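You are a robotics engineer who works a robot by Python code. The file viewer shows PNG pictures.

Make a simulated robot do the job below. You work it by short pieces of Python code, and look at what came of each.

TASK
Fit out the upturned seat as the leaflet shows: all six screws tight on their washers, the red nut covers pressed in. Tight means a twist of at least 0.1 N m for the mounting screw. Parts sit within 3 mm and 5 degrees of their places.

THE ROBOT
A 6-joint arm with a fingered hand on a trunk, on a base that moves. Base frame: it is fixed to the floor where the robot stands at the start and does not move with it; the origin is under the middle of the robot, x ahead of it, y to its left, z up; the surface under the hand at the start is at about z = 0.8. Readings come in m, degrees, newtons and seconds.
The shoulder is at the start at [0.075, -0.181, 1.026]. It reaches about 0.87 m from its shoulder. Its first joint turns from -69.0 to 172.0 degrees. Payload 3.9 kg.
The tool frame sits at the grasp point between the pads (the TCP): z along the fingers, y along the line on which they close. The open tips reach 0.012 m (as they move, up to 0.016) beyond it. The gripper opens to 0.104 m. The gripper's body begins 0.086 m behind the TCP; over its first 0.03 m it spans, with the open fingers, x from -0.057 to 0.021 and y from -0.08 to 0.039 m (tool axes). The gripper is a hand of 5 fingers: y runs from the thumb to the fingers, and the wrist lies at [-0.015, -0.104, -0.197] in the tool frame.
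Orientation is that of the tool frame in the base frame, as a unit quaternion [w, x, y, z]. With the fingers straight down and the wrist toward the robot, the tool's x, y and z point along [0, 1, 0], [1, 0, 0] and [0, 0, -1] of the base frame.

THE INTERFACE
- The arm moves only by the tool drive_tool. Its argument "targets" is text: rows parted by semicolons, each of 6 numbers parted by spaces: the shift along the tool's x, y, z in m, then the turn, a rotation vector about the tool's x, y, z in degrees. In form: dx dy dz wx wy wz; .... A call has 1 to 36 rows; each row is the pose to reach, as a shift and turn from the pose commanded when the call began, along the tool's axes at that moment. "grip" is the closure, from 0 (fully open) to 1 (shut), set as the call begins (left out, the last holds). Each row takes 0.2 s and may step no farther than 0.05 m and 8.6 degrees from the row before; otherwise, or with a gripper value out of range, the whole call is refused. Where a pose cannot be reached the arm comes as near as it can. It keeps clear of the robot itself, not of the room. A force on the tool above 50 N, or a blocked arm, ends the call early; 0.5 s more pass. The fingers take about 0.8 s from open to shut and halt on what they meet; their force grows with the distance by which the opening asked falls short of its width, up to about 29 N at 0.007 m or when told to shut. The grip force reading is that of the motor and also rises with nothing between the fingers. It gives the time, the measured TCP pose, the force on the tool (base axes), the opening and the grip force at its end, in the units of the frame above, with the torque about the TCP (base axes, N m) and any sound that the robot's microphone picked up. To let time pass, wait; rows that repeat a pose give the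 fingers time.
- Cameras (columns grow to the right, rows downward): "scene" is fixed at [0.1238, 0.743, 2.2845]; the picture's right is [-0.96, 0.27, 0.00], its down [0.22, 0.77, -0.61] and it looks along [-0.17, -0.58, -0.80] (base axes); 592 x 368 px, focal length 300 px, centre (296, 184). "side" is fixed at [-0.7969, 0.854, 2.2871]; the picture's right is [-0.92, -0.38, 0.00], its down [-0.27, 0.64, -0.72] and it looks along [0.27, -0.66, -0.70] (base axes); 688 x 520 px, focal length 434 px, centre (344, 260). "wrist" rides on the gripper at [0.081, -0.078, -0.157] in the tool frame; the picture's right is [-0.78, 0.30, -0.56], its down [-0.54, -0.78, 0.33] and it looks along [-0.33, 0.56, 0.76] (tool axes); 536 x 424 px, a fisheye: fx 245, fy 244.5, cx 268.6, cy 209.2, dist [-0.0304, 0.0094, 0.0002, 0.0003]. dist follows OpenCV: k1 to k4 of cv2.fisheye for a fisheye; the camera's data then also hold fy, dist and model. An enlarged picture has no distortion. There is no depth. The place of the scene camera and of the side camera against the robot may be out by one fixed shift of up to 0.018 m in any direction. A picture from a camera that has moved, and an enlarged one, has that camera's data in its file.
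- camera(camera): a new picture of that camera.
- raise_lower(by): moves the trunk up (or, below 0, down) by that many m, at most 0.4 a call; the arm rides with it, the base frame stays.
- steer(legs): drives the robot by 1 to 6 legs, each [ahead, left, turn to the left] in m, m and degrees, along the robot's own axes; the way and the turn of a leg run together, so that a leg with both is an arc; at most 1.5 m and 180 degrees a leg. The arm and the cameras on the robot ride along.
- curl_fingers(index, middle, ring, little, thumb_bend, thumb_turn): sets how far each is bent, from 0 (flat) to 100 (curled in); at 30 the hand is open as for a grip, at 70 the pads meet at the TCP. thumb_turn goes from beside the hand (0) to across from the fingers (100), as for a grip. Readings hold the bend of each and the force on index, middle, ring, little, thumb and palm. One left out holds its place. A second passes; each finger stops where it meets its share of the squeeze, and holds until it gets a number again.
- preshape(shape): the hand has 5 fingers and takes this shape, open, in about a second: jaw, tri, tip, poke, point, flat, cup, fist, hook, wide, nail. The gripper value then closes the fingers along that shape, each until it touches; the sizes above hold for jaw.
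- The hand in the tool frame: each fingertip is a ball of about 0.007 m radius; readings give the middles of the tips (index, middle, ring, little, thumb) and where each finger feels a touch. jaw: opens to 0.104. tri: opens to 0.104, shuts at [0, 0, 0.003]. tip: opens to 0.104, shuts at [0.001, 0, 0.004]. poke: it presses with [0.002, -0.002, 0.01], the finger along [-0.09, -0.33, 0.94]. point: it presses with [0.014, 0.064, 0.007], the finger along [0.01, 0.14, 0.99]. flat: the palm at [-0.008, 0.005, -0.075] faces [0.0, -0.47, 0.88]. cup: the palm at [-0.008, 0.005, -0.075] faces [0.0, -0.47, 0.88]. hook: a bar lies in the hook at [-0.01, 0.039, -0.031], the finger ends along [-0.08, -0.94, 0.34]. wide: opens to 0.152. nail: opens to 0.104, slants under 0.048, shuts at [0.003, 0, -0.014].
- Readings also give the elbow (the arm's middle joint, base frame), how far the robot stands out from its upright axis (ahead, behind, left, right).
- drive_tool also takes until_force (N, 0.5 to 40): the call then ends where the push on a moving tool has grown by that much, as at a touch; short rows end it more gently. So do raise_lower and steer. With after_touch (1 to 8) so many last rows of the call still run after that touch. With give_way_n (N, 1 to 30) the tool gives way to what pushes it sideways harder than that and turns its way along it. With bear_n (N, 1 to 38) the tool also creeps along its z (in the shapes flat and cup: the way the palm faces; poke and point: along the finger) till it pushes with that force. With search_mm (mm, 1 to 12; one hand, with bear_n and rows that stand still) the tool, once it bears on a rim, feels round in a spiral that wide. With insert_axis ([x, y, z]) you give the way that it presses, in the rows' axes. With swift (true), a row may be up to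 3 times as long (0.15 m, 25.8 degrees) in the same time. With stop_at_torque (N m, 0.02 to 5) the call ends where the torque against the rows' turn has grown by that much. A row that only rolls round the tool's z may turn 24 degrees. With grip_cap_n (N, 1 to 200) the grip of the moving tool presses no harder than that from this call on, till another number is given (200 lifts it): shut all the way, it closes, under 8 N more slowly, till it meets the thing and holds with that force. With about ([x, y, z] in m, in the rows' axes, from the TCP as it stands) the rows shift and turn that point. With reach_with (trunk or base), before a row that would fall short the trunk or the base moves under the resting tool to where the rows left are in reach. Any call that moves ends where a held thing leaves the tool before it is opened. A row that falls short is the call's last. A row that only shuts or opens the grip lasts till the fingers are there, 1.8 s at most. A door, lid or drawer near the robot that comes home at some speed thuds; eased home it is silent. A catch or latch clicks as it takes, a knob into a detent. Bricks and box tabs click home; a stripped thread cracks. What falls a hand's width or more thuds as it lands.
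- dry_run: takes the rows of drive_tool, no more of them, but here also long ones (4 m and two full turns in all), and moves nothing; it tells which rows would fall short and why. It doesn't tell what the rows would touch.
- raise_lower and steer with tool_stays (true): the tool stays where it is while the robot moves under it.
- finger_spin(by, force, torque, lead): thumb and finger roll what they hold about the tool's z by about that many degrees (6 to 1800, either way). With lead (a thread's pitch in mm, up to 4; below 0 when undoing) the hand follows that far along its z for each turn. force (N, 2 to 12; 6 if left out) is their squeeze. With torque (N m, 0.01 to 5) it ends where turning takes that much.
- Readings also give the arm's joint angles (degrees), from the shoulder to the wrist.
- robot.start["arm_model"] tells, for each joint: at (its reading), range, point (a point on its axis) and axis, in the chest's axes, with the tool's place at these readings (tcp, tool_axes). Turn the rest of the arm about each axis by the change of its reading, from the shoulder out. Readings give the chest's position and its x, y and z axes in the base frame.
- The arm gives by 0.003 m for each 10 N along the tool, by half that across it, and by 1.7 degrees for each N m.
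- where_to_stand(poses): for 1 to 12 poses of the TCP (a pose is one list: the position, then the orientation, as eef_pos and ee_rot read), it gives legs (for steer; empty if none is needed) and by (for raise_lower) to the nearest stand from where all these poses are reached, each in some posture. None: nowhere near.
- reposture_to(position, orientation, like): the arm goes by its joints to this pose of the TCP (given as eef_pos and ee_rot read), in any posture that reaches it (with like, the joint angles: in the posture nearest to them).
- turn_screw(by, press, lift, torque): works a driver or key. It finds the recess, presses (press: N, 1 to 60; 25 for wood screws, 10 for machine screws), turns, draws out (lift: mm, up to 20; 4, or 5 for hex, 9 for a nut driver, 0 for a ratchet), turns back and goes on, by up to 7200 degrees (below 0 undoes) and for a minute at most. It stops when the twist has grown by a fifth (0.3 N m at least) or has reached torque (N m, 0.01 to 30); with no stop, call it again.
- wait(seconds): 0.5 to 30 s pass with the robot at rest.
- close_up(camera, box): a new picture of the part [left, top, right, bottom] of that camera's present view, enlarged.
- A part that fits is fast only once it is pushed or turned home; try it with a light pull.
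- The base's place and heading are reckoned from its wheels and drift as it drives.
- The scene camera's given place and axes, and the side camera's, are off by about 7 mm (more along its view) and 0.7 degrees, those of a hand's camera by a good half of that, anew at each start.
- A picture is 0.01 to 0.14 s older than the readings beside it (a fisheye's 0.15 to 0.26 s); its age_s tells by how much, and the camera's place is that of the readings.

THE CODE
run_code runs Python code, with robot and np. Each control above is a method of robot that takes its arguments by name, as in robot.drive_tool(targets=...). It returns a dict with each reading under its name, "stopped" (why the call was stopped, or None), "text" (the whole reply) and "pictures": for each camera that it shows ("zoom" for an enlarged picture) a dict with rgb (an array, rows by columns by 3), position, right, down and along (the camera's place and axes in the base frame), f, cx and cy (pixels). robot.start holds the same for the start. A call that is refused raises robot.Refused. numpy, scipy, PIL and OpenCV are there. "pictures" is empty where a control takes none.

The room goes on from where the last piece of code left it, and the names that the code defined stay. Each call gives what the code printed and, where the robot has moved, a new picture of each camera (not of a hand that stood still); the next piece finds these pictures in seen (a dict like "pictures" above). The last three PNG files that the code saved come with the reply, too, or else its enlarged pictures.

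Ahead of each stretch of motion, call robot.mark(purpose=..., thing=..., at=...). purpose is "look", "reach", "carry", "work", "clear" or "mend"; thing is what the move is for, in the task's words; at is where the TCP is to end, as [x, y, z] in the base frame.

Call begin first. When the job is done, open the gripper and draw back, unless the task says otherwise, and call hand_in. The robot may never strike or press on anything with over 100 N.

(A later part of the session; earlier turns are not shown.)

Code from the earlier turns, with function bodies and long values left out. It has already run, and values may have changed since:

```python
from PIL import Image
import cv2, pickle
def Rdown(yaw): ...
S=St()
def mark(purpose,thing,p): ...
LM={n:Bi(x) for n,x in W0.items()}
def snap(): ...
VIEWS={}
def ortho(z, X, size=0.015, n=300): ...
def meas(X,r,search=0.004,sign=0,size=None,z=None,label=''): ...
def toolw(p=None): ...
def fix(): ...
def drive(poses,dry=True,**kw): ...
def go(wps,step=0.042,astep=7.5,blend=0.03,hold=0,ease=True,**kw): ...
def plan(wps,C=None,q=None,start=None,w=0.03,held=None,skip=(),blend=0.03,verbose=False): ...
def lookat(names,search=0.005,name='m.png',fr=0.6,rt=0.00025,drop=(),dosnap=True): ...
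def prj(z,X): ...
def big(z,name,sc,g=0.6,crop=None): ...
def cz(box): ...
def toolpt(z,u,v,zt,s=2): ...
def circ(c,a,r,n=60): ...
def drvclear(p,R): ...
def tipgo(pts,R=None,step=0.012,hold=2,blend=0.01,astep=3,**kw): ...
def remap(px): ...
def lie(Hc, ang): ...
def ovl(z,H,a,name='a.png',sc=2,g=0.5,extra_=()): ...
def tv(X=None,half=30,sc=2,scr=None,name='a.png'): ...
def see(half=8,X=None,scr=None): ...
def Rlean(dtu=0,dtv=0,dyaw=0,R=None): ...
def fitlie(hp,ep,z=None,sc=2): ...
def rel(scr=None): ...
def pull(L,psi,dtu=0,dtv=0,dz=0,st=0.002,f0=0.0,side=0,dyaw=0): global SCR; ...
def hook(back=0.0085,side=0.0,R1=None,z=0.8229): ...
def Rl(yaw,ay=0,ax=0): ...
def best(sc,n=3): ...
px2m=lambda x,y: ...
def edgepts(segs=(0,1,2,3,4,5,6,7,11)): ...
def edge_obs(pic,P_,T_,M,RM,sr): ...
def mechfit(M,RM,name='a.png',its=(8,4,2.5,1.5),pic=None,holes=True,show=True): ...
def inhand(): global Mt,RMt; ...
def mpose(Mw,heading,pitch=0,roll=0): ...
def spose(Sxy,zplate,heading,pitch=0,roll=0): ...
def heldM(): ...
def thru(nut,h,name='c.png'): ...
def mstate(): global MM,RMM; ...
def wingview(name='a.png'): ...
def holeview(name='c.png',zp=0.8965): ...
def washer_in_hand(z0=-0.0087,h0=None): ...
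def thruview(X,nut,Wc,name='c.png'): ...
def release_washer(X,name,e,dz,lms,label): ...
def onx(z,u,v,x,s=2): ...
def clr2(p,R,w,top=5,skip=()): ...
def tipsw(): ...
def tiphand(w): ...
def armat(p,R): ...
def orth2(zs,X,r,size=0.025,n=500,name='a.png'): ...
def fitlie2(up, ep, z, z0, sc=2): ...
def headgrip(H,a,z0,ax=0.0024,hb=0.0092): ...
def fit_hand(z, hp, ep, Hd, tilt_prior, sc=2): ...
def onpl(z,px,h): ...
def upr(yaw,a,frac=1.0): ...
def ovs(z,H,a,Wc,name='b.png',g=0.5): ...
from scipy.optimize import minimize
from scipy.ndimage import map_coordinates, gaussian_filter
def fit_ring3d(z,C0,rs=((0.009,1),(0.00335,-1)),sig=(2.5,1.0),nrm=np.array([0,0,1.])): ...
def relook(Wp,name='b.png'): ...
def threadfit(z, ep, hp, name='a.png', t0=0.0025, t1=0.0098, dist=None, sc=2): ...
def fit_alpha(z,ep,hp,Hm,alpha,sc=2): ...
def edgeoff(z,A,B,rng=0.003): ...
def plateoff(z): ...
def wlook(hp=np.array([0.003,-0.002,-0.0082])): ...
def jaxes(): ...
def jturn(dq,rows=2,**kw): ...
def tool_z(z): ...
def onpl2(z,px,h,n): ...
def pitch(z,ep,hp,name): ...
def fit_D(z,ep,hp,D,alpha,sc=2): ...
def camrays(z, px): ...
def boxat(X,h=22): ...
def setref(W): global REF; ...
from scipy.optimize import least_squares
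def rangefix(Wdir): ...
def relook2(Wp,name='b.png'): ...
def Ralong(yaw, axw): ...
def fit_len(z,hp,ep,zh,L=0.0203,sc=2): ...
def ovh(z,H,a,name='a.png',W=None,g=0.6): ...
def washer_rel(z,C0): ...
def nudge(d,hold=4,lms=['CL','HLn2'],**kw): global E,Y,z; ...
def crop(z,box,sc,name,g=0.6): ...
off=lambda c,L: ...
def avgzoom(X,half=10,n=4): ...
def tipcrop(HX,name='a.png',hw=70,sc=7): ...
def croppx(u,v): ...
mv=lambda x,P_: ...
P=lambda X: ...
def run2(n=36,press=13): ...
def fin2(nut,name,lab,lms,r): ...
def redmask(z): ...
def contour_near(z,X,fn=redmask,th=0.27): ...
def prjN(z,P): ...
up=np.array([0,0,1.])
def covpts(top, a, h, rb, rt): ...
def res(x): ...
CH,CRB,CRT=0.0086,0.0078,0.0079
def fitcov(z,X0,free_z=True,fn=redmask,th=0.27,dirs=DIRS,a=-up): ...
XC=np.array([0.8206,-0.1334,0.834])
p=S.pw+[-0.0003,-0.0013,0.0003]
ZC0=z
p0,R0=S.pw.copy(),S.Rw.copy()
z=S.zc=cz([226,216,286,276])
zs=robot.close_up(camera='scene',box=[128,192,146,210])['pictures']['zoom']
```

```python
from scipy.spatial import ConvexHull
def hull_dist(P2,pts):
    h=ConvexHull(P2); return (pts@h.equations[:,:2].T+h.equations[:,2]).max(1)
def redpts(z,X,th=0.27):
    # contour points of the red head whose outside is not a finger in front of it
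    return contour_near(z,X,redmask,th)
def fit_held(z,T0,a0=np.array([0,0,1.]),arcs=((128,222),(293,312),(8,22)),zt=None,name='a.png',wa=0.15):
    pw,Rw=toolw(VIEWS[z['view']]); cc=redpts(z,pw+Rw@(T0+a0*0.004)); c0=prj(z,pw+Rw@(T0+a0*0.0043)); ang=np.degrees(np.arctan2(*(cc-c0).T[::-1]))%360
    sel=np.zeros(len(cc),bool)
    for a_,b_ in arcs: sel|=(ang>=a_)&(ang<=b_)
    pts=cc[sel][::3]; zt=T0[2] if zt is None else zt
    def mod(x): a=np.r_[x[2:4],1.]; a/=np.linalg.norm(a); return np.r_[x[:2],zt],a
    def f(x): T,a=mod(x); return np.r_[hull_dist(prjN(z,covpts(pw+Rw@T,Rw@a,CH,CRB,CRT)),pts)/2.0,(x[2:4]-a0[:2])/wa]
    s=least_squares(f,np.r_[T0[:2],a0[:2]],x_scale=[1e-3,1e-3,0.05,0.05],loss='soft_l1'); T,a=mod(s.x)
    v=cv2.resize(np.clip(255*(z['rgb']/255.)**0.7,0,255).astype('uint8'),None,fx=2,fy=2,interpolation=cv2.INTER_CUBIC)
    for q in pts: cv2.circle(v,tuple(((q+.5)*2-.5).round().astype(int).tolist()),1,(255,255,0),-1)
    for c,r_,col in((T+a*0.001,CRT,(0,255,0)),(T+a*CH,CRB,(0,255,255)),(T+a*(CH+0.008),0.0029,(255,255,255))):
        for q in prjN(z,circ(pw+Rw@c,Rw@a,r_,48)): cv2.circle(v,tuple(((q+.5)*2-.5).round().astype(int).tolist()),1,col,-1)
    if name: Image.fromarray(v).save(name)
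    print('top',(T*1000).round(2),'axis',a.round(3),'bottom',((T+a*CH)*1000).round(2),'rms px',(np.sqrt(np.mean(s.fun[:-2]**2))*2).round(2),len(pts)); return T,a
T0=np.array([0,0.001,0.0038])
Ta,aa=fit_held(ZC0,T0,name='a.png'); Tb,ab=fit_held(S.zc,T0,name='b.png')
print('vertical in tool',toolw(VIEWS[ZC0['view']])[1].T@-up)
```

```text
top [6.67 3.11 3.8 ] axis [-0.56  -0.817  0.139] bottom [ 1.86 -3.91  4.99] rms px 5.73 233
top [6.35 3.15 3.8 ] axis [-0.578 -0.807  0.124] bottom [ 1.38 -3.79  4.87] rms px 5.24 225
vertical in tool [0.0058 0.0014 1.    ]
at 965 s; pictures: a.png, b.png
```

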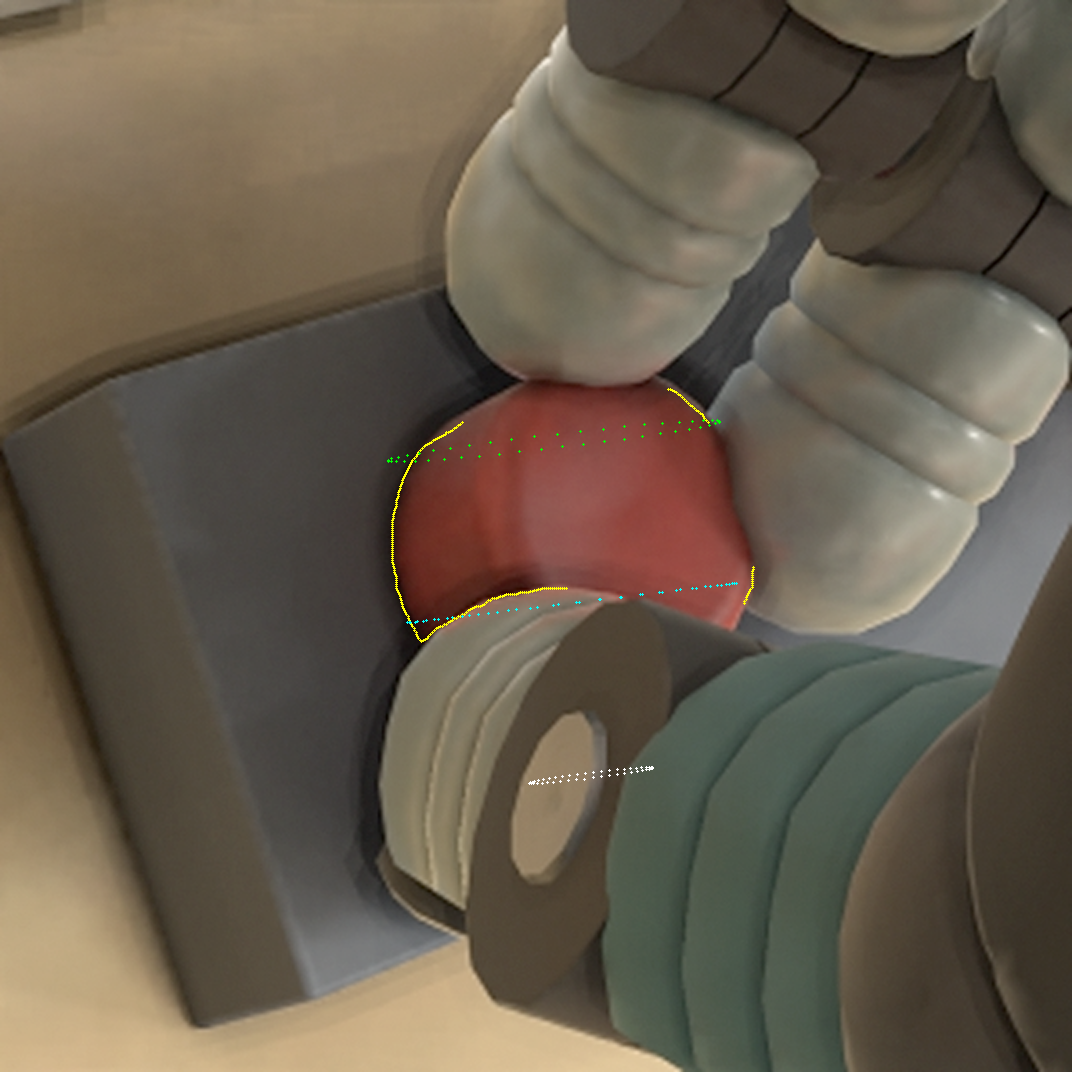

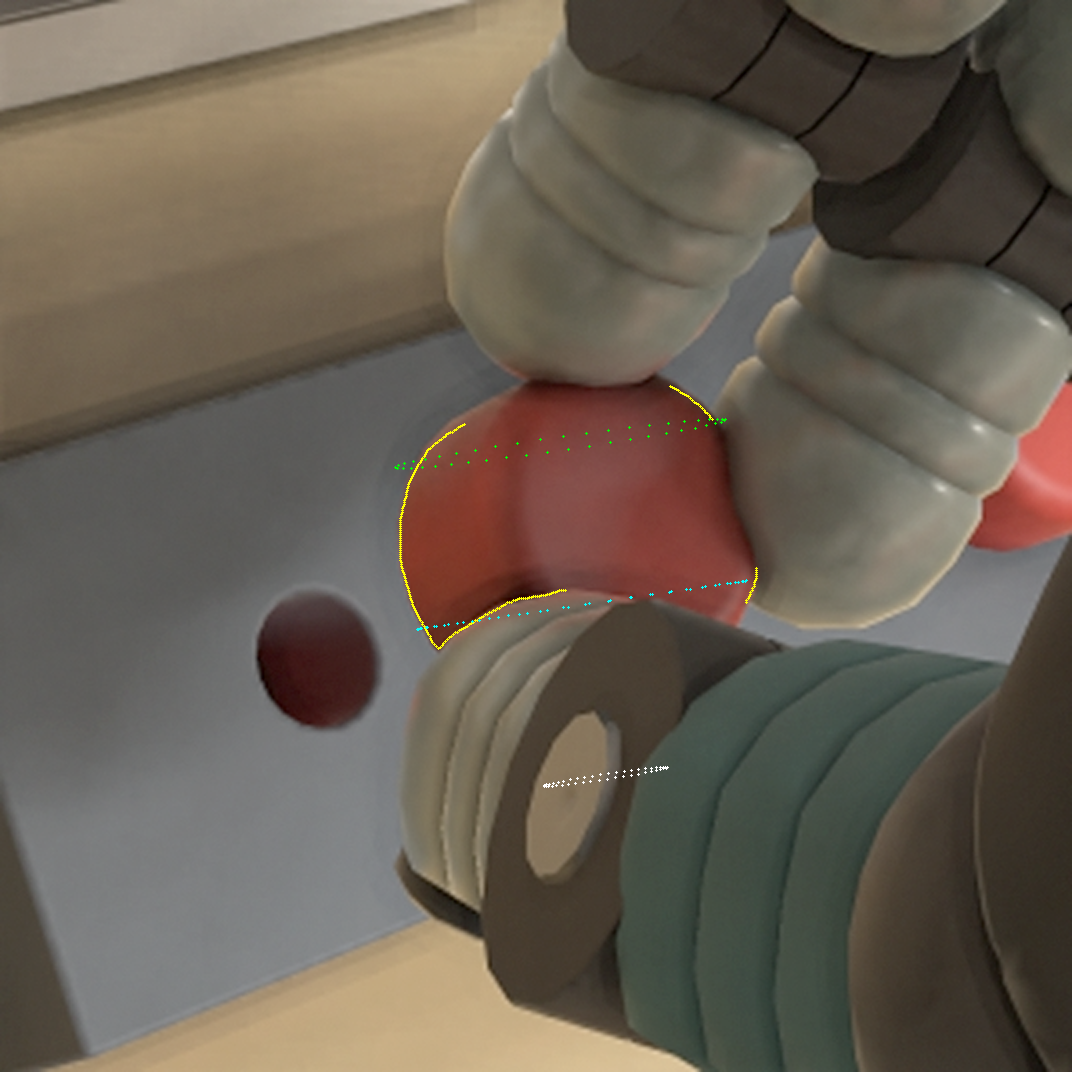

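```python
ARC=((156,243),(293,312),(8,22))
Ta,aa=fit_held(ZC0,T0,arcs=ARC,name='a.png'); Tb,ab=fit_held(S.zc,T0,arcs=ARC,name='b.png')
m=meas(np.r_[XC[:2],0.8258],0.0036,0.003); print('holder hole',m['Y'],m['r'],m['fr'])
```

```text
top [1.25 0.74 3.8 ] axis [-0.005 -0.056  0.998] bottom [ 1.2   0.26 12.39] rms px 0.82 181
top [0.9  1.28 3.8 ] axis [ 0.005 -0.106  0.994] bottom [ 0.94  0.36 12.35] rms px 0.66 178
holder hole [ 0.8212 -0.1333  0.8258] 0.003740540833542021 1.0
at 965 s; pictures: a.png, b.png
```

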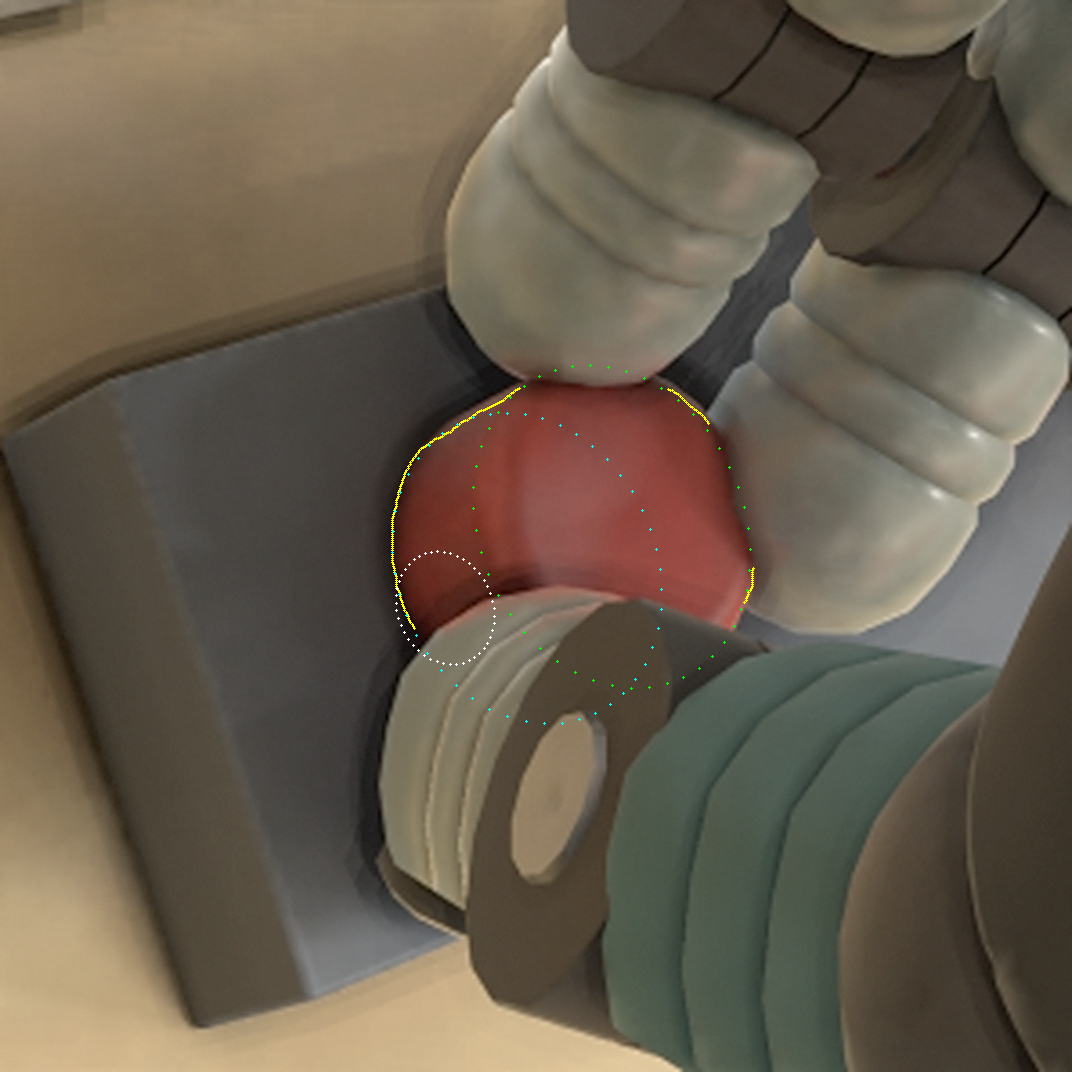

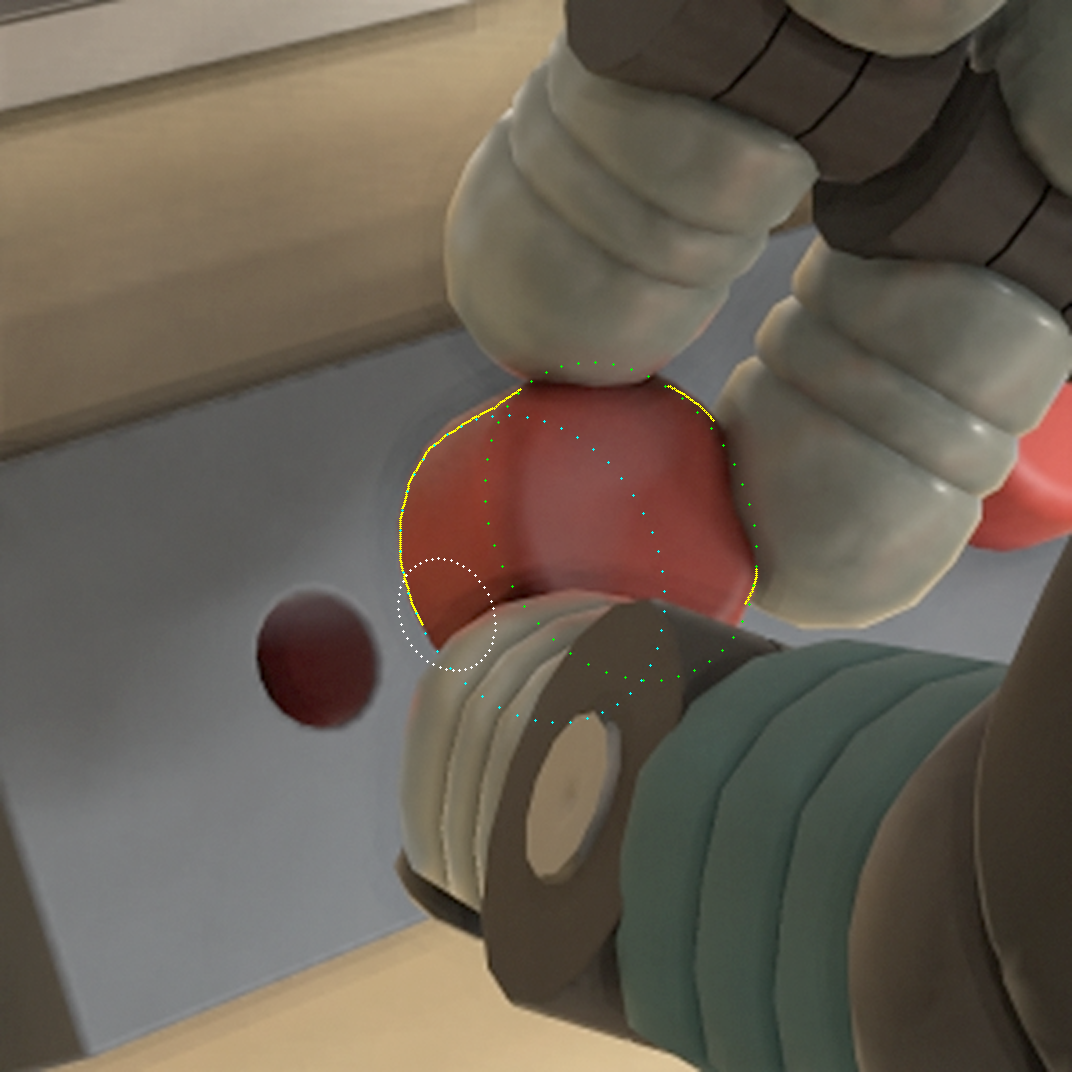

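```python
TC_,AC_=Tb.copy(),np.array([0.005,-0.05,1.]); AC_/=np.linalg.norm(AC_); LS=0.006
def stemT(): return TC_+AC_*(CH+LS)
def covpose(N,yaw,dz,frac=1.0): R=upr(yaw,AC_,frac); return N+[0,0,dz]-R@stemT(),R
HC=[((0,0,0.008),0.009),((0,0,0.016),0.004)]
for yw in(-25,-18,-10):
    wps=[(S.pw+[-0.012,0,0.05],S.Rw),(np.array([0.735,-0.085,0.975]),Rdown(-38)),(np.array([0.62,0.03,0.972]),Rdown(yw-3)),covpose(LM['CR'],yw,0.022),covpose(LM['CR'],yw,-0.006)]
    print(yw,plan(wps,w=0.008,held=HC,blend=0.03,skip=('cov1','covh')))
```

```text
-25 n 12 margin 12 err 0.0002 elbow_z 1.01 maxdq 13 det -24..-11 q [ -9.  11.   0. 116. -26. -90.  64.]
    seat -0.008(held@11), leaf 0.035(tip@0), cov2 0.039(tip@0), block 0.040(tip@0)
-18 n 12 margin 16 err 0.0002 elbow_z 1.01 maxdq 13 det -24..-10 q [-11.  13.   0. 118. -22. -87.  60.]
    seat -0.008(held@11), leaf 0.035(tip@0), cov2 0.039(tip@0), block 0.040(tip@0)
-10 n 12 margin 19 err 0.0002 elbow_z 1.02 maxdq 13 det -24..-8 q [-14.  17.   0. 120. -17. -82.  57.]
    seat -0.008(held@11), leaf 0.035(tip@0), cov2 0.039(tip@0), block 0.040(tip@0)
at 965 s; pictures: none, as the robot has not moved
```

```python
YN=-22; N=LM['CR'].copy()
pe,Re=covpose(N,YN,0.012)
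wps=[(S.pw+[-0.012,0,0.05],S.Rw),(np.array([0.735,-0.085,0.975]),Rdown(-38)),(np.array([0.61,0.035,0.965]),Rdown(YN-3)),(pe+[0,0,0.012],Re),(pe,Re)]
print(plan(wps,w=0.008,held=HC,blend=0.03,skip=('cov1','covh')))
go(wps,step=0.036,blend=0.03,hold=4)
lookat(['CR','CL','HMR2','HML2','HRn2','HLn2'])
z=S.zc=cz([226,216,286,276]); T_,a_=fit_held(z,TC_,arcs=ARC,name='a.png')
```

```text
n 11 margin 14 err 0.0002 elbow_z 1.01 maxdq 14 det -24..-11 q [ -9.  13.   0. 119. -24. -92.  61.]
    seat 0.010(held@10), leaf 0.036(tip@0), cov2 0.040(tip@0), block 0.040(tip@0)
t 969.0 stopped: None | tcp [0.5766 0.0572 0.9238] yaw -22.0 z [ 0.043 -0.025 -0.999] F [0.9, -0.3, 0.7] T [-0.02, -0.02, 0.02] w 0.0087 gf 8.6 ff [2.8, 6.3, 0.1, 0.0, 7.1, 0.1] q [ -9.  11.   0. 120. -25. -92.  60.] 
   > mean force: [0.01, 0.0, -0.19]
   > touch: [[0.0063, 0.0071, 0.004], [-0.0042, 0.0055, 0.0049], -, -, [0.0014, -0.0065, 0.0038]]
CR [0.8 0.9] r3.59 f0.79 | HMR2 [1.9 1.5] r4.36 f0.94 | HRn2 [1.2 0.8] r4.32 f0.96 | 
used ['CR', 'HMR2', 'HRn2'] | cmd [0.5808 0.0568 0.9236]
dc [0.21 6.75 2.58 4.02 7.04 2.81] sd [0.36 0.32 0.63 0.77 0.68 0.93] rms mm 0.05 tips [1.9 0.7 1. ] T [ 1.8 -4.6 -0.  -0.   0.  17.9]
 view 331 dv [-0.39 -0.67 -0.26 -1.11  1.23 -0.58] rms 0.01 3
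tool [0.5785 0.0573 0.9239] yaw -22.10 z [ 0.0421 -0.027  -0.9987] vs reading mm [1.9 0.2 0.2]
top [ 1.07 -0.46  3.8 ] axis [0.057 0.132 0.99 ] bottom [ 1.56  0.68 12.31] rms px 9.95 200
at 969 s; pictures: scene, wrist, side, m.png, a.png
```

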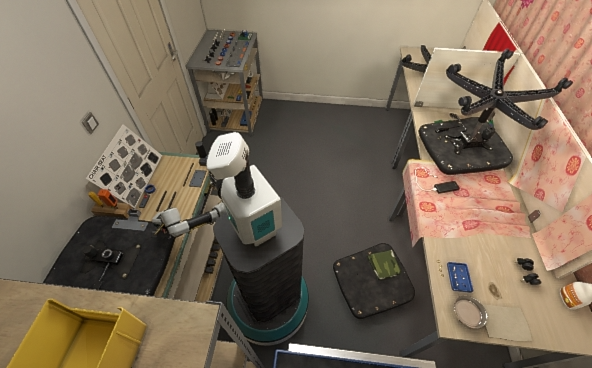

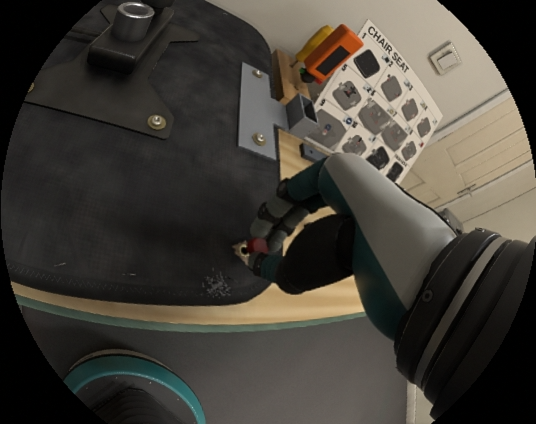

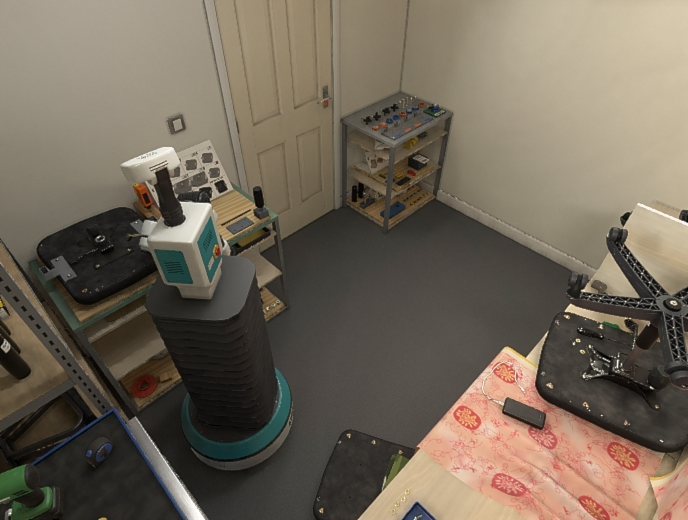

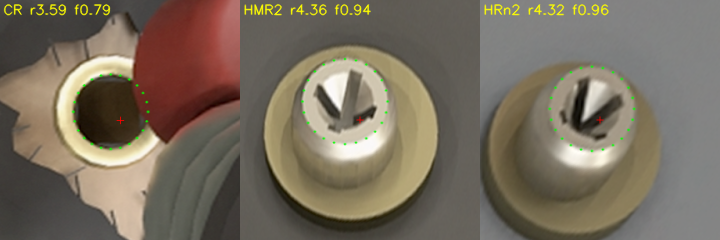

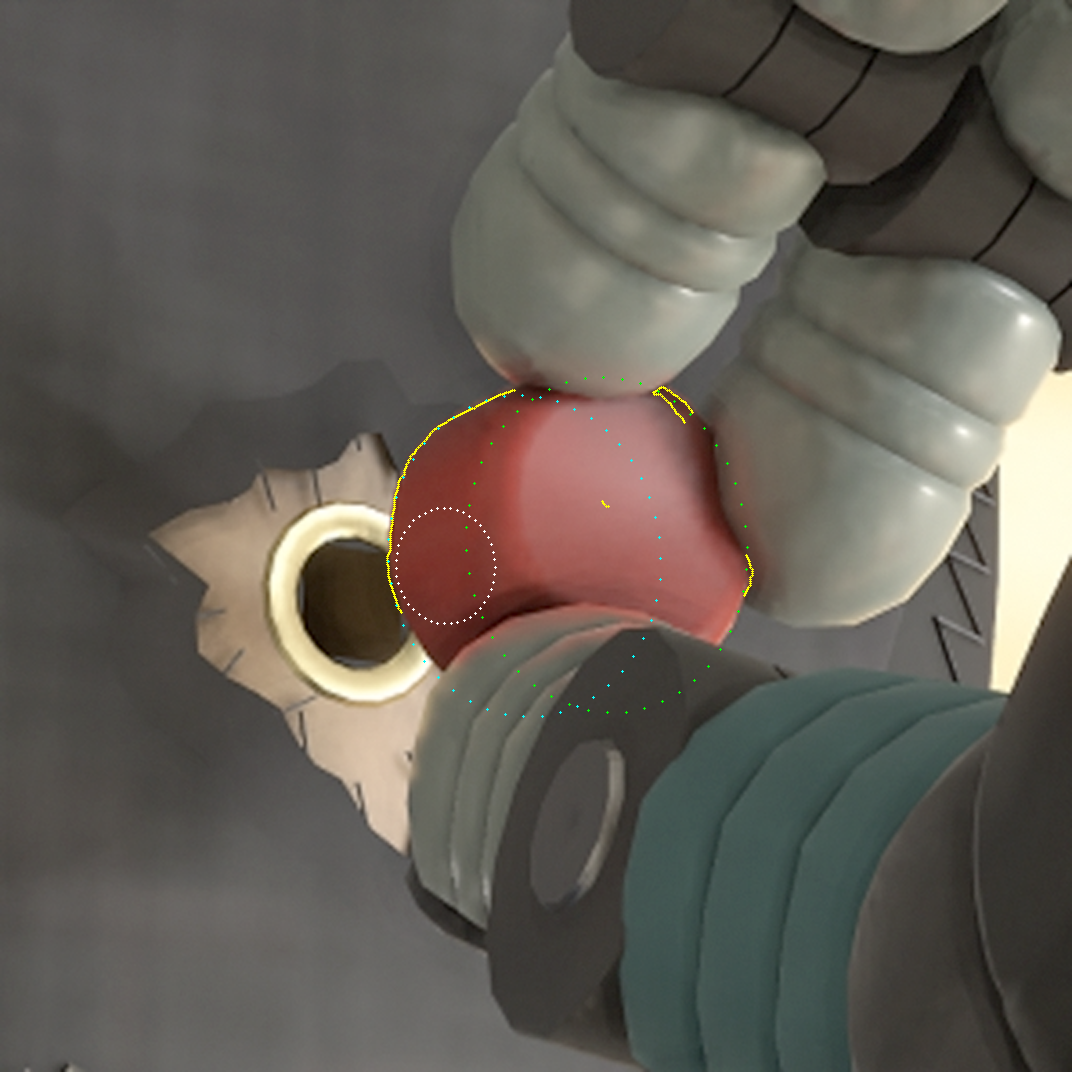

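```python
def fit_held(z,T0,a0=np.array([0,0,1.]),arcs=((152,243),(296,312),(6,24)),zt=None,name='a.png',wa=0.15,N=None,LS=0.005):
    pw,Rw=toolw(VIEWS[z['view']]); im=z['rgb'].astype('f4'); f_=gaussian_filter((im[...,0]-im[...,1])/(im[...,0]+im[...,1]+20),0.8); zt=T0[2] if zt is None else zt
    def mod(x): a=np.r_[x[2:4],1.]; a/=np.linalg.norm(a); return np.r_[x[:2],zt],a
    x=np.r_[T0[:2],a0[:2]/a0[2]]
    for sr in(14,6,3):
        T,a=mod(x); P2=prjN(z,covpts(pw+Rw@T,Rw@a,CH,CRB,CRT)); h=ConvexHull(P2); c0=P2.mean(0); pts=[]
        for an in np.concatenate([np.arange(a_,b_+0.1,1.5) for a_,b_ in arcs]):
            d=np.array([np.cos(np.radians(an)),np.sin(np.radians(an))]); den=h.equations[:,:2]@d; t=np.min((-(h.equations[:,:2]@c0+h.equations[:,2])/np.where(den>1e-9,den,np.nan))[den>1e-9])
            ts=t+np.arange(-sr,sr+0.01,0.25); v=map_coordinates(f_,(c0+ts[:,None]*d).T[::-1],order=1); g=-np.gradient(v); k=g.argmax()
            if g[k]>0.006 and 0<k<len(ts)-1: w=np.clip(g[max(0,k-5):k+6]-g[k]*0.4,0,None); pts.append(c0+d*(ts[max(0,k-5):k+6]@w/w.sum()))
        pts=np.array(pts)
        def f(x): T,a=mod(x); return np.r_[hull_dist(prjN(z,covpts(pw+Rw@T,Rw@a,CH,CRB,CRT)),pts)/1.0,(x[2:4]-a0[:2])/wa]
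        s=least_squares(f,x,x_scale=[1e-3,1e-3,0.05,0.05],loss='soft_l1'); x=s.x
    T,a=mod(x); v=cv2.resize(np.clip(255*(z['rgb']/255.)**0.7,0,255).astype('uint8'),None,fx=2,fy=2,interpolation=cv2.INTER_CUBIC)
    dots=lambda Q,col:[cv2.circle(v,tuple(((q+.5)*2-.5).round().astype(int).tolist()),1,col,-1) for q in Q]
    dots(pts,(255,255,0))
    for c,r_,col in((T,CRT-0.0012,(0,255,0)),(T+a*CH,CRB,(0,255,255)),(T+a*(CH+LS),0.0029,(255,255,255))): dots(prjN(z,circ(pw+Rw@c,Rw@a,r_,48)),col)
    if N is not None:
        for r_ in(0.00355,0.0054): dots(prjN(z,circ(N,up,r_,36)),(255,0,255))
    if name: Image.fromarray(v).save(name)
    print('top',(T*1000).round(2),'axis',a.round(3),'bottom',((T+a*CH)*1000).round(2),'rms px',(np.sqrt(np.mean(s.fun[:-2]**2))).round(2),len(pts),'| world axis',(Rw@a).round(3))
    if N is not None: print('   bottom-nut',((pw+Rw@(T+a*CH)-N)*1000).round(2),'stem end-nut',((pw+Rw@(T+a*(CH+LS))-N)*1000).round(2))
    return T,a
Ta,aa=fit_held(ZC0,TC_,name='b.png'); T_,a_=fit_held(S.zc,TC_,N=LM['CR'])
```

```text
top [0.9  0.25 3.8 ] axis [0.072 0.072 0.995] bottom [ 1.52  0.88 12.35] rms px 0.82 85 | world axis [ 0.097 -0.004 -0.995]
top [1.21 0.36 3.8 ] axis [0.049 0.033 0.998] bottom [ 1.63  0.64 12.38] rms px 0.78 84 | world axis [ 0.091  0.006 -0.996]
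   bottom-nut [-2.36  1.14 18.32] stem end-nut [-1.9   1.17 13.34]
at 969 s; pictures: b.png, a.png
```

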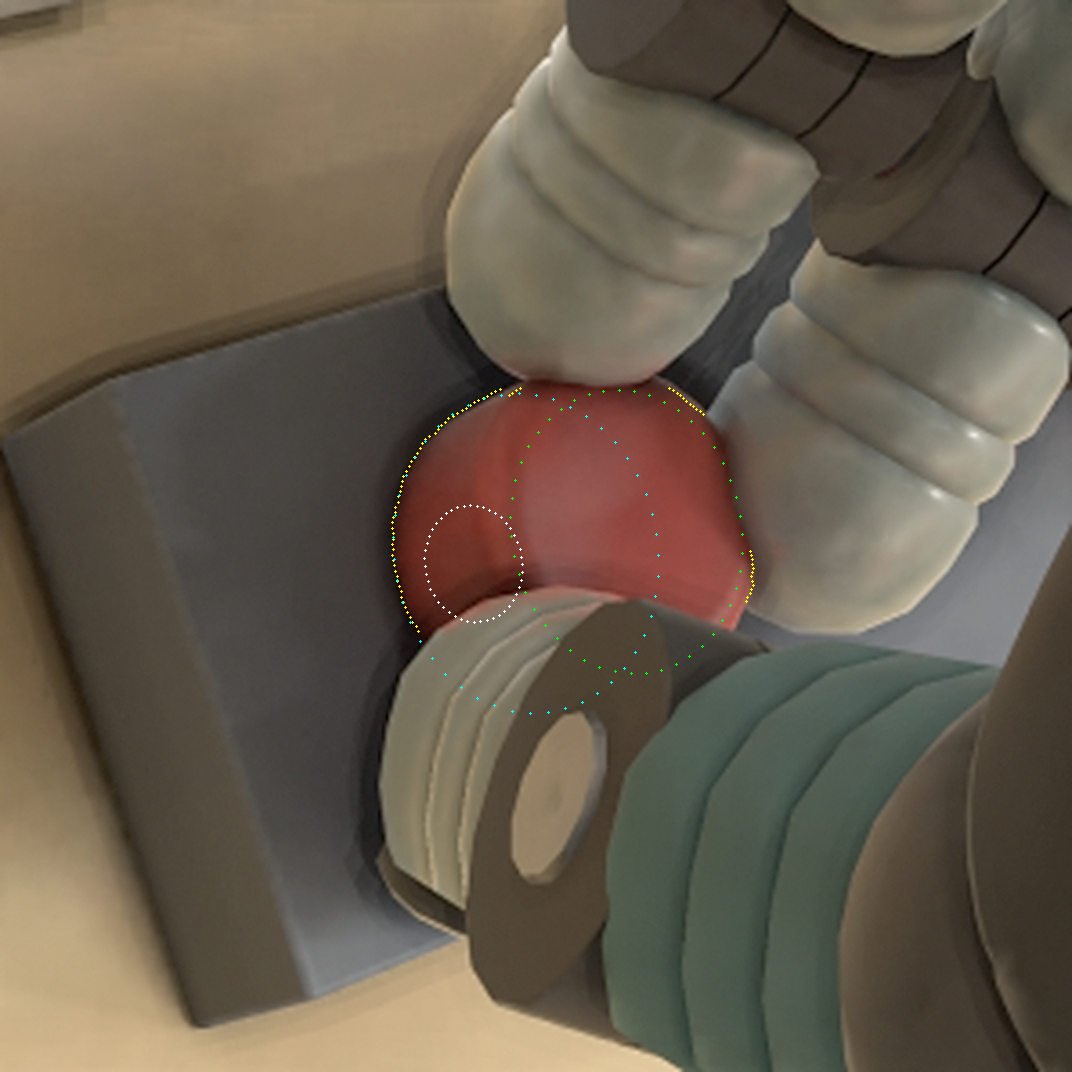

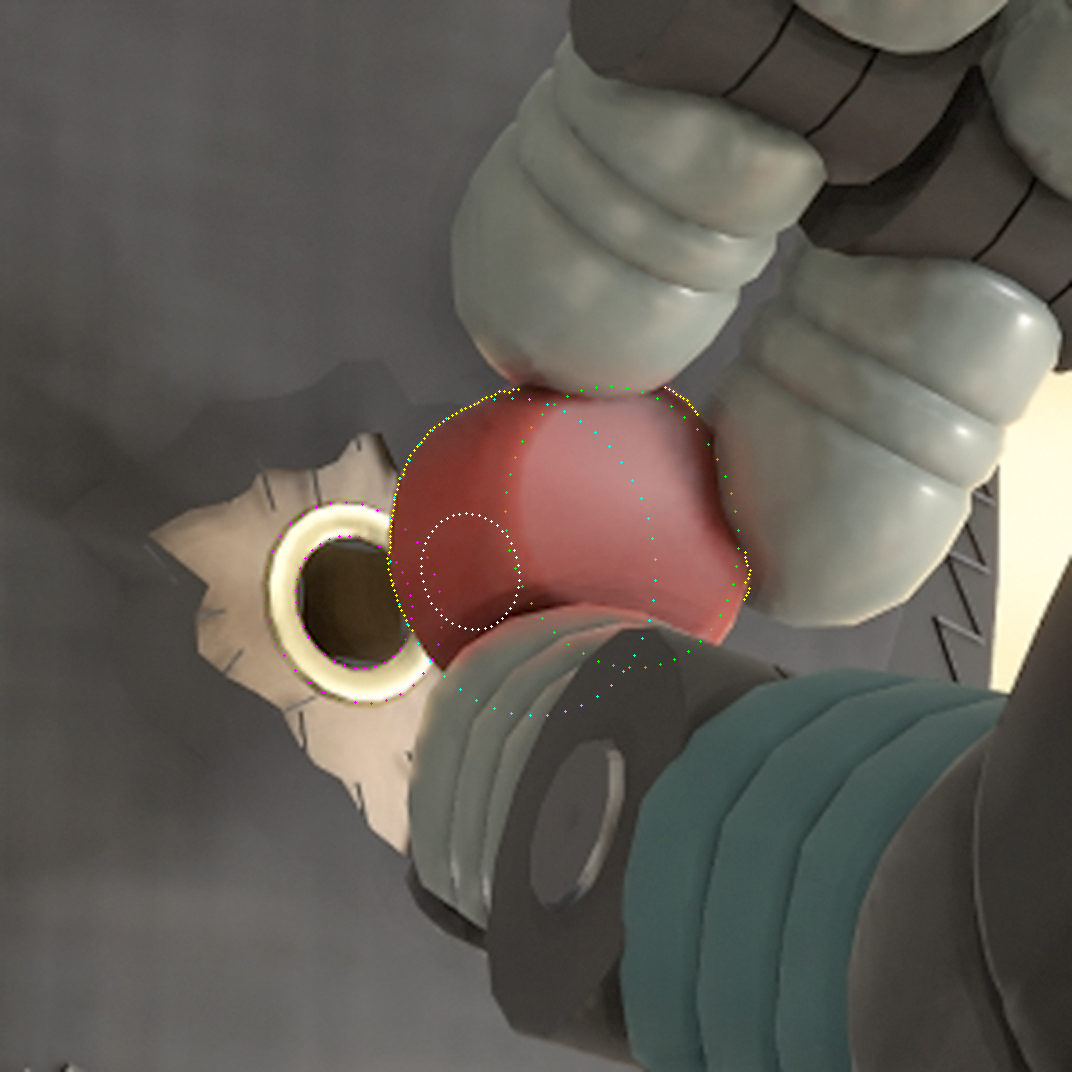

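```python
ZREF=S.zc; BIAS=aa-toolw(VIEWS[ZC0['view']])[1].T@-up; print(BIAS)
def localreg(z,zref,N,size=0.016,n=320,sr=30):
    X=np.r_[N[:2],0.8938]; A=ortho(zref,X,size,n).astype('f4'); B=ortho(z,X,size,n).astype('f4')
    def tan(im): s=im.sum(2)+30; return ((im[...,0]-im[...,2])/s>0.045)&((im[...,0]-im[...,1])/s<0.09)
    def bad(zz):
        m=np.zeros((536,536,3),'uint8'); cv2.fillPoly(m,[np.array([(430,1072),(385,870),(390,700),(372,560),(385,440),(435,380),(435,200),(550,0),(1072,0),(1072,1072)])//2],(255,255,255)); z2=dict(zz); z2['rgb']=m; return ortho(z2,X,size,n)[...,0]>10
    g=lambda im:cv2.GaussianBlur(np.clip((im[...,0]-im[...,2])/(im.sum(2)+30),0,0.09),(0,0),1.2)
    a,b=g(A),g(B); ma,mb=~bad(zref),~bad(z); best=[]
    def cost(d):
        M=np.float32([[1,0,d[0]],[0,1,d[1]]]); b2=cv2.warpAffine(b,M,(n,n),flags=cv2.INTER_LINEAR|cv2.WARP_INVERSE_MAP,borderMode=cv2.BORDER_REPLICATE); m2=cv2.warpAffine(mb.astype('uint8'),M,(n,n),flags=cv2.INTER_NEAREST|cv2.WARP_INVERSE_MAP)>0
        m=ma&m2; return np.mean((a-b2)[m]**2)
    d0=min(((dx,dy) for dx in range(-sr,sr+1,4) for dy in range(-sr,sr+1,4)),key=cost); r=minimize(cost,np.array(d0,float),method='Nelder-Mead',options=dict(initial_simplex=np.array(d0,float)+np.array([[0,0],[2,0],[0,2]]),xatol=0.05,fatol=1e-10))
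    k=2*size/n; d=np.array([-r.x[1]*k,-r.x[0]*k,0]); print('local shift mm',(d*1000).round(2),'cost',np.sqrt(r.fun).round(4)); return N+d
def covlook(lms,N0,L=0.005):
    global T_,a_,z,NL,stem
    lookat(lms); z=S.zc=cz([226,216,286,276]); NL=localreg(z,ZREF,N0); T_,a_=fit_held(z,T_,N=NL,zt=ZT)
    at_=a_-BIAS; at_/=np.linalg.norm(at_); mid=T_+a_*CH/2; stem=S.pw+S.Rw@(mid+at_*(CH/2+L)); bot=S.pw+S.Rw@(mid+at_*CH/2)
    print('unbiased: axis',(S.Rw@at_).round(3),'bottom-nut',((bot-NL)*1000).round(2),'stem-nut',((stem-NL)*1000).round(2)); return stem-NL
ZT=0.0035; LMC=['HMR2','HRn2','HRf2','HML2']; N=LM['CR'].copy()
e=np.array([-2.6,1.2,18.6])*1e-3
p=S.pw-e+[0,0,0.009]
go([(p+[0,0,0.003],S.Rw),(p,S.Rw)],step=0.004,blend=0.002,hold=4)
e=covlook(LMC,N)
```

```text
[ 0.0666  0.0709 -0.0052]
t 971.0 stopped: stopped in row 8: the held thing left the tool; the commanded pose is now the measured one | tcp [0.5807 0.0555 0.9143] yaw -22.0 z [ 0.044 -0.026 -0.999] F [0.7, -1.0, 0.8] T [0.01, -0.01, -0.03] w 0.001 gf 0.3 ff [0.1, 1.1, 0.1, 0.1, 0.0, 0.0] q [-10.  12.   0. 118. -24. -91.  62.] 
   > mean force: [-0.12, 0.5, -0.02]
   > touch: [-, [-0.0035, -0.0001, 0.0115], -, -, -]
   > stopped in row 8: the held thing left the tool; the commanded pose is now the measured one
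HMR2 [-0.5 -0.7] r4.30 f0.94 | HRn2 [-0.8 -0.3] r4.30 f0.96 | HRf2 [-1.5 -0.4] r4.28 f0.83 | 
used ['HMR2', 'HRn2', 'HRf2'] | cmd [0.5807 0.0555 0.9143]
dc [0.21 6.76 2.56 4.07 7.03 2.76] sd [0.36 0.32 0.63 0.76 0.68 0.92] rms mm 0.05 tips [1.9 0.7 1. ] T [ 1.8 -4.6 -0.  -0.   0.  17.9]
 view 332 dv [-0.09  0.48  0.3  -0.27 -0.9   1.22] rms 0.00 3
tool [0.5819 0.055  0.9135] yaw -22.06 z [ 0.0464 -0.0265 -0.9986] vs reading mm [ 1.2 -0.5 -0.9]
local shift mm [1.74 2.55 0.  ] cost 0.0213
top [ 3.85 -3.76  3.5 ] axis [0.115 0.083 0.99 ] bottom [ 4.84 -3.05 12.01] rms px 0.5 16 | world axis [ 0.166  0.05  -0.985]
   bottom-nut [-2.92  0.71  8.03] stem end-nut [-2.09  0.96  3.11]
unbiased: axis [ 0.076  0.015 -0.997] bottom-nut [-3.31  0.56  7.98] stem-nut [-2.93  0.64  2.99]
at 971 s; pictures: scene, wrist, side, m.png, a.png
```

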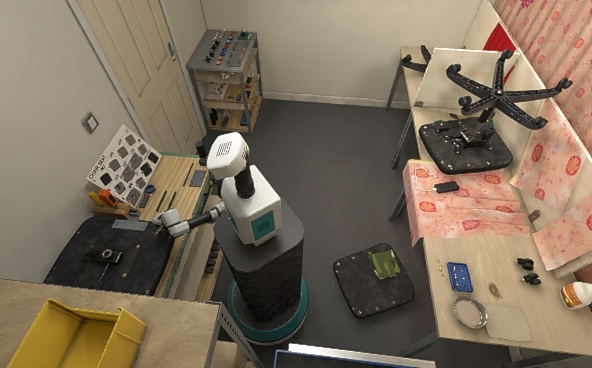

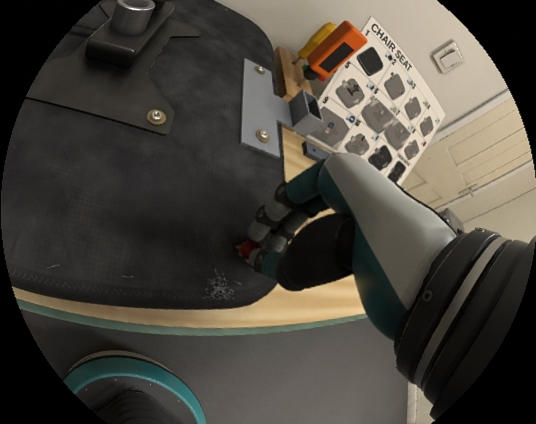

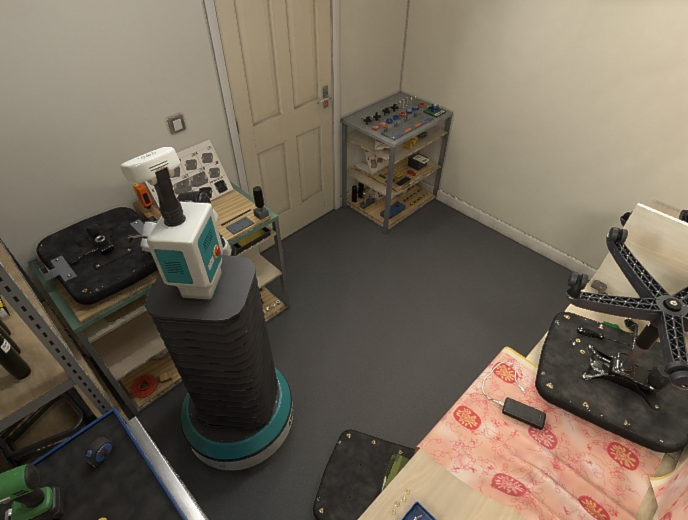

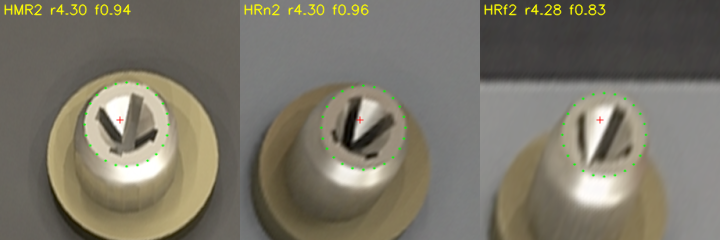

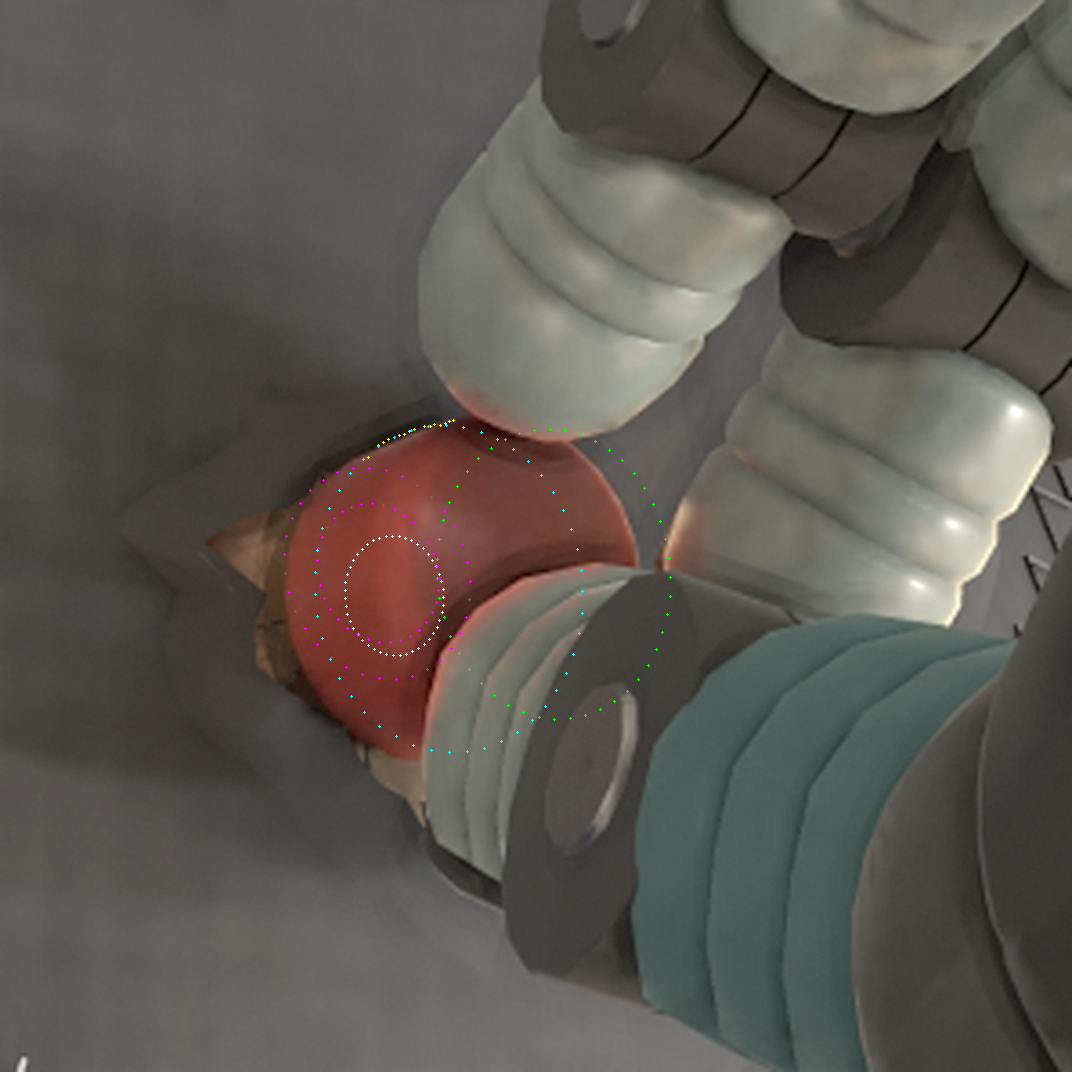

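```python
print(S.r['fingertips'],S.r['bend'],S.r['touch'])
z=S.zc
for zt in(0.0085,0.010,0.0115):
    T0=S.Rw.T@(LM['CR']+[0,0,0.0086]-S.pw); T0=toolpt(z,505,570,zt,2)
    T_,a_=fit_held(z,T0,arcs=((105,262),(315,352)),N=LM['CR'],zt=zt,name='a.png'); print('   top world',S.pw+S.Rw@T_)
zs=robot.close_up(camera='scene',box=[152,222,170,240])['pictures']['zoom']; big(zs,'b.png',2,0.7)
```

```text
[[0.0094, 0.0086, 0.0047], [-0.0083, 0.0031, 0.0042], [-0.0254, -0.0071, -0.0566], [-0.0367, -0.0083, -0.0617], [0.0001, -0.0107, 0.0033]] [69.0, 71.0, 95.0, 96.0, 68.0, 100.0] [None, [-0.0035, -0.0001, 0.0115], None, None, None]
top [ 3.34 -2.2   8.5 ] axis [ 0.098 -0.003  0.995] bottom [ 4.18 -2.22 17.06] rms px 0.69 126 | world axis [ 0.08   0.066 -0.995]
   bottom-nut [-0.39  2.21  3.02] stem end-nut [ 0.01  2.54 -1.95]
   top world [0.5815 0.0587 0.9049]
top [ 2.88 -1.61 10.  ] axis [0.071 0.025 0.997] bottom [ 3.49 -1.39 18.58] rms px 0.94 126 | world axis [ 0.096  0.03  -0.995]
   bottom-nut [0.19 1.22 1.56] stem end-nut [ 0.67  1.37 -3.42]
   top world [0.5819 0.058  0.9034]
top [ 2.49 -1.04 11.5 ] axis [0.032 0.07  0.997] bottom [ 2.76 -0.44 20.07] rms px 1.16 118 | world axis [ 0.123 -0.023 -0.992]
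   bottom-nut [0.87 0.15 0.12] stem end-nut [ 1.49  0.03 -4.85]
   top world [0.5824 0.0574 0.9019]
at 971 s; pictures: a.png, b.png
```

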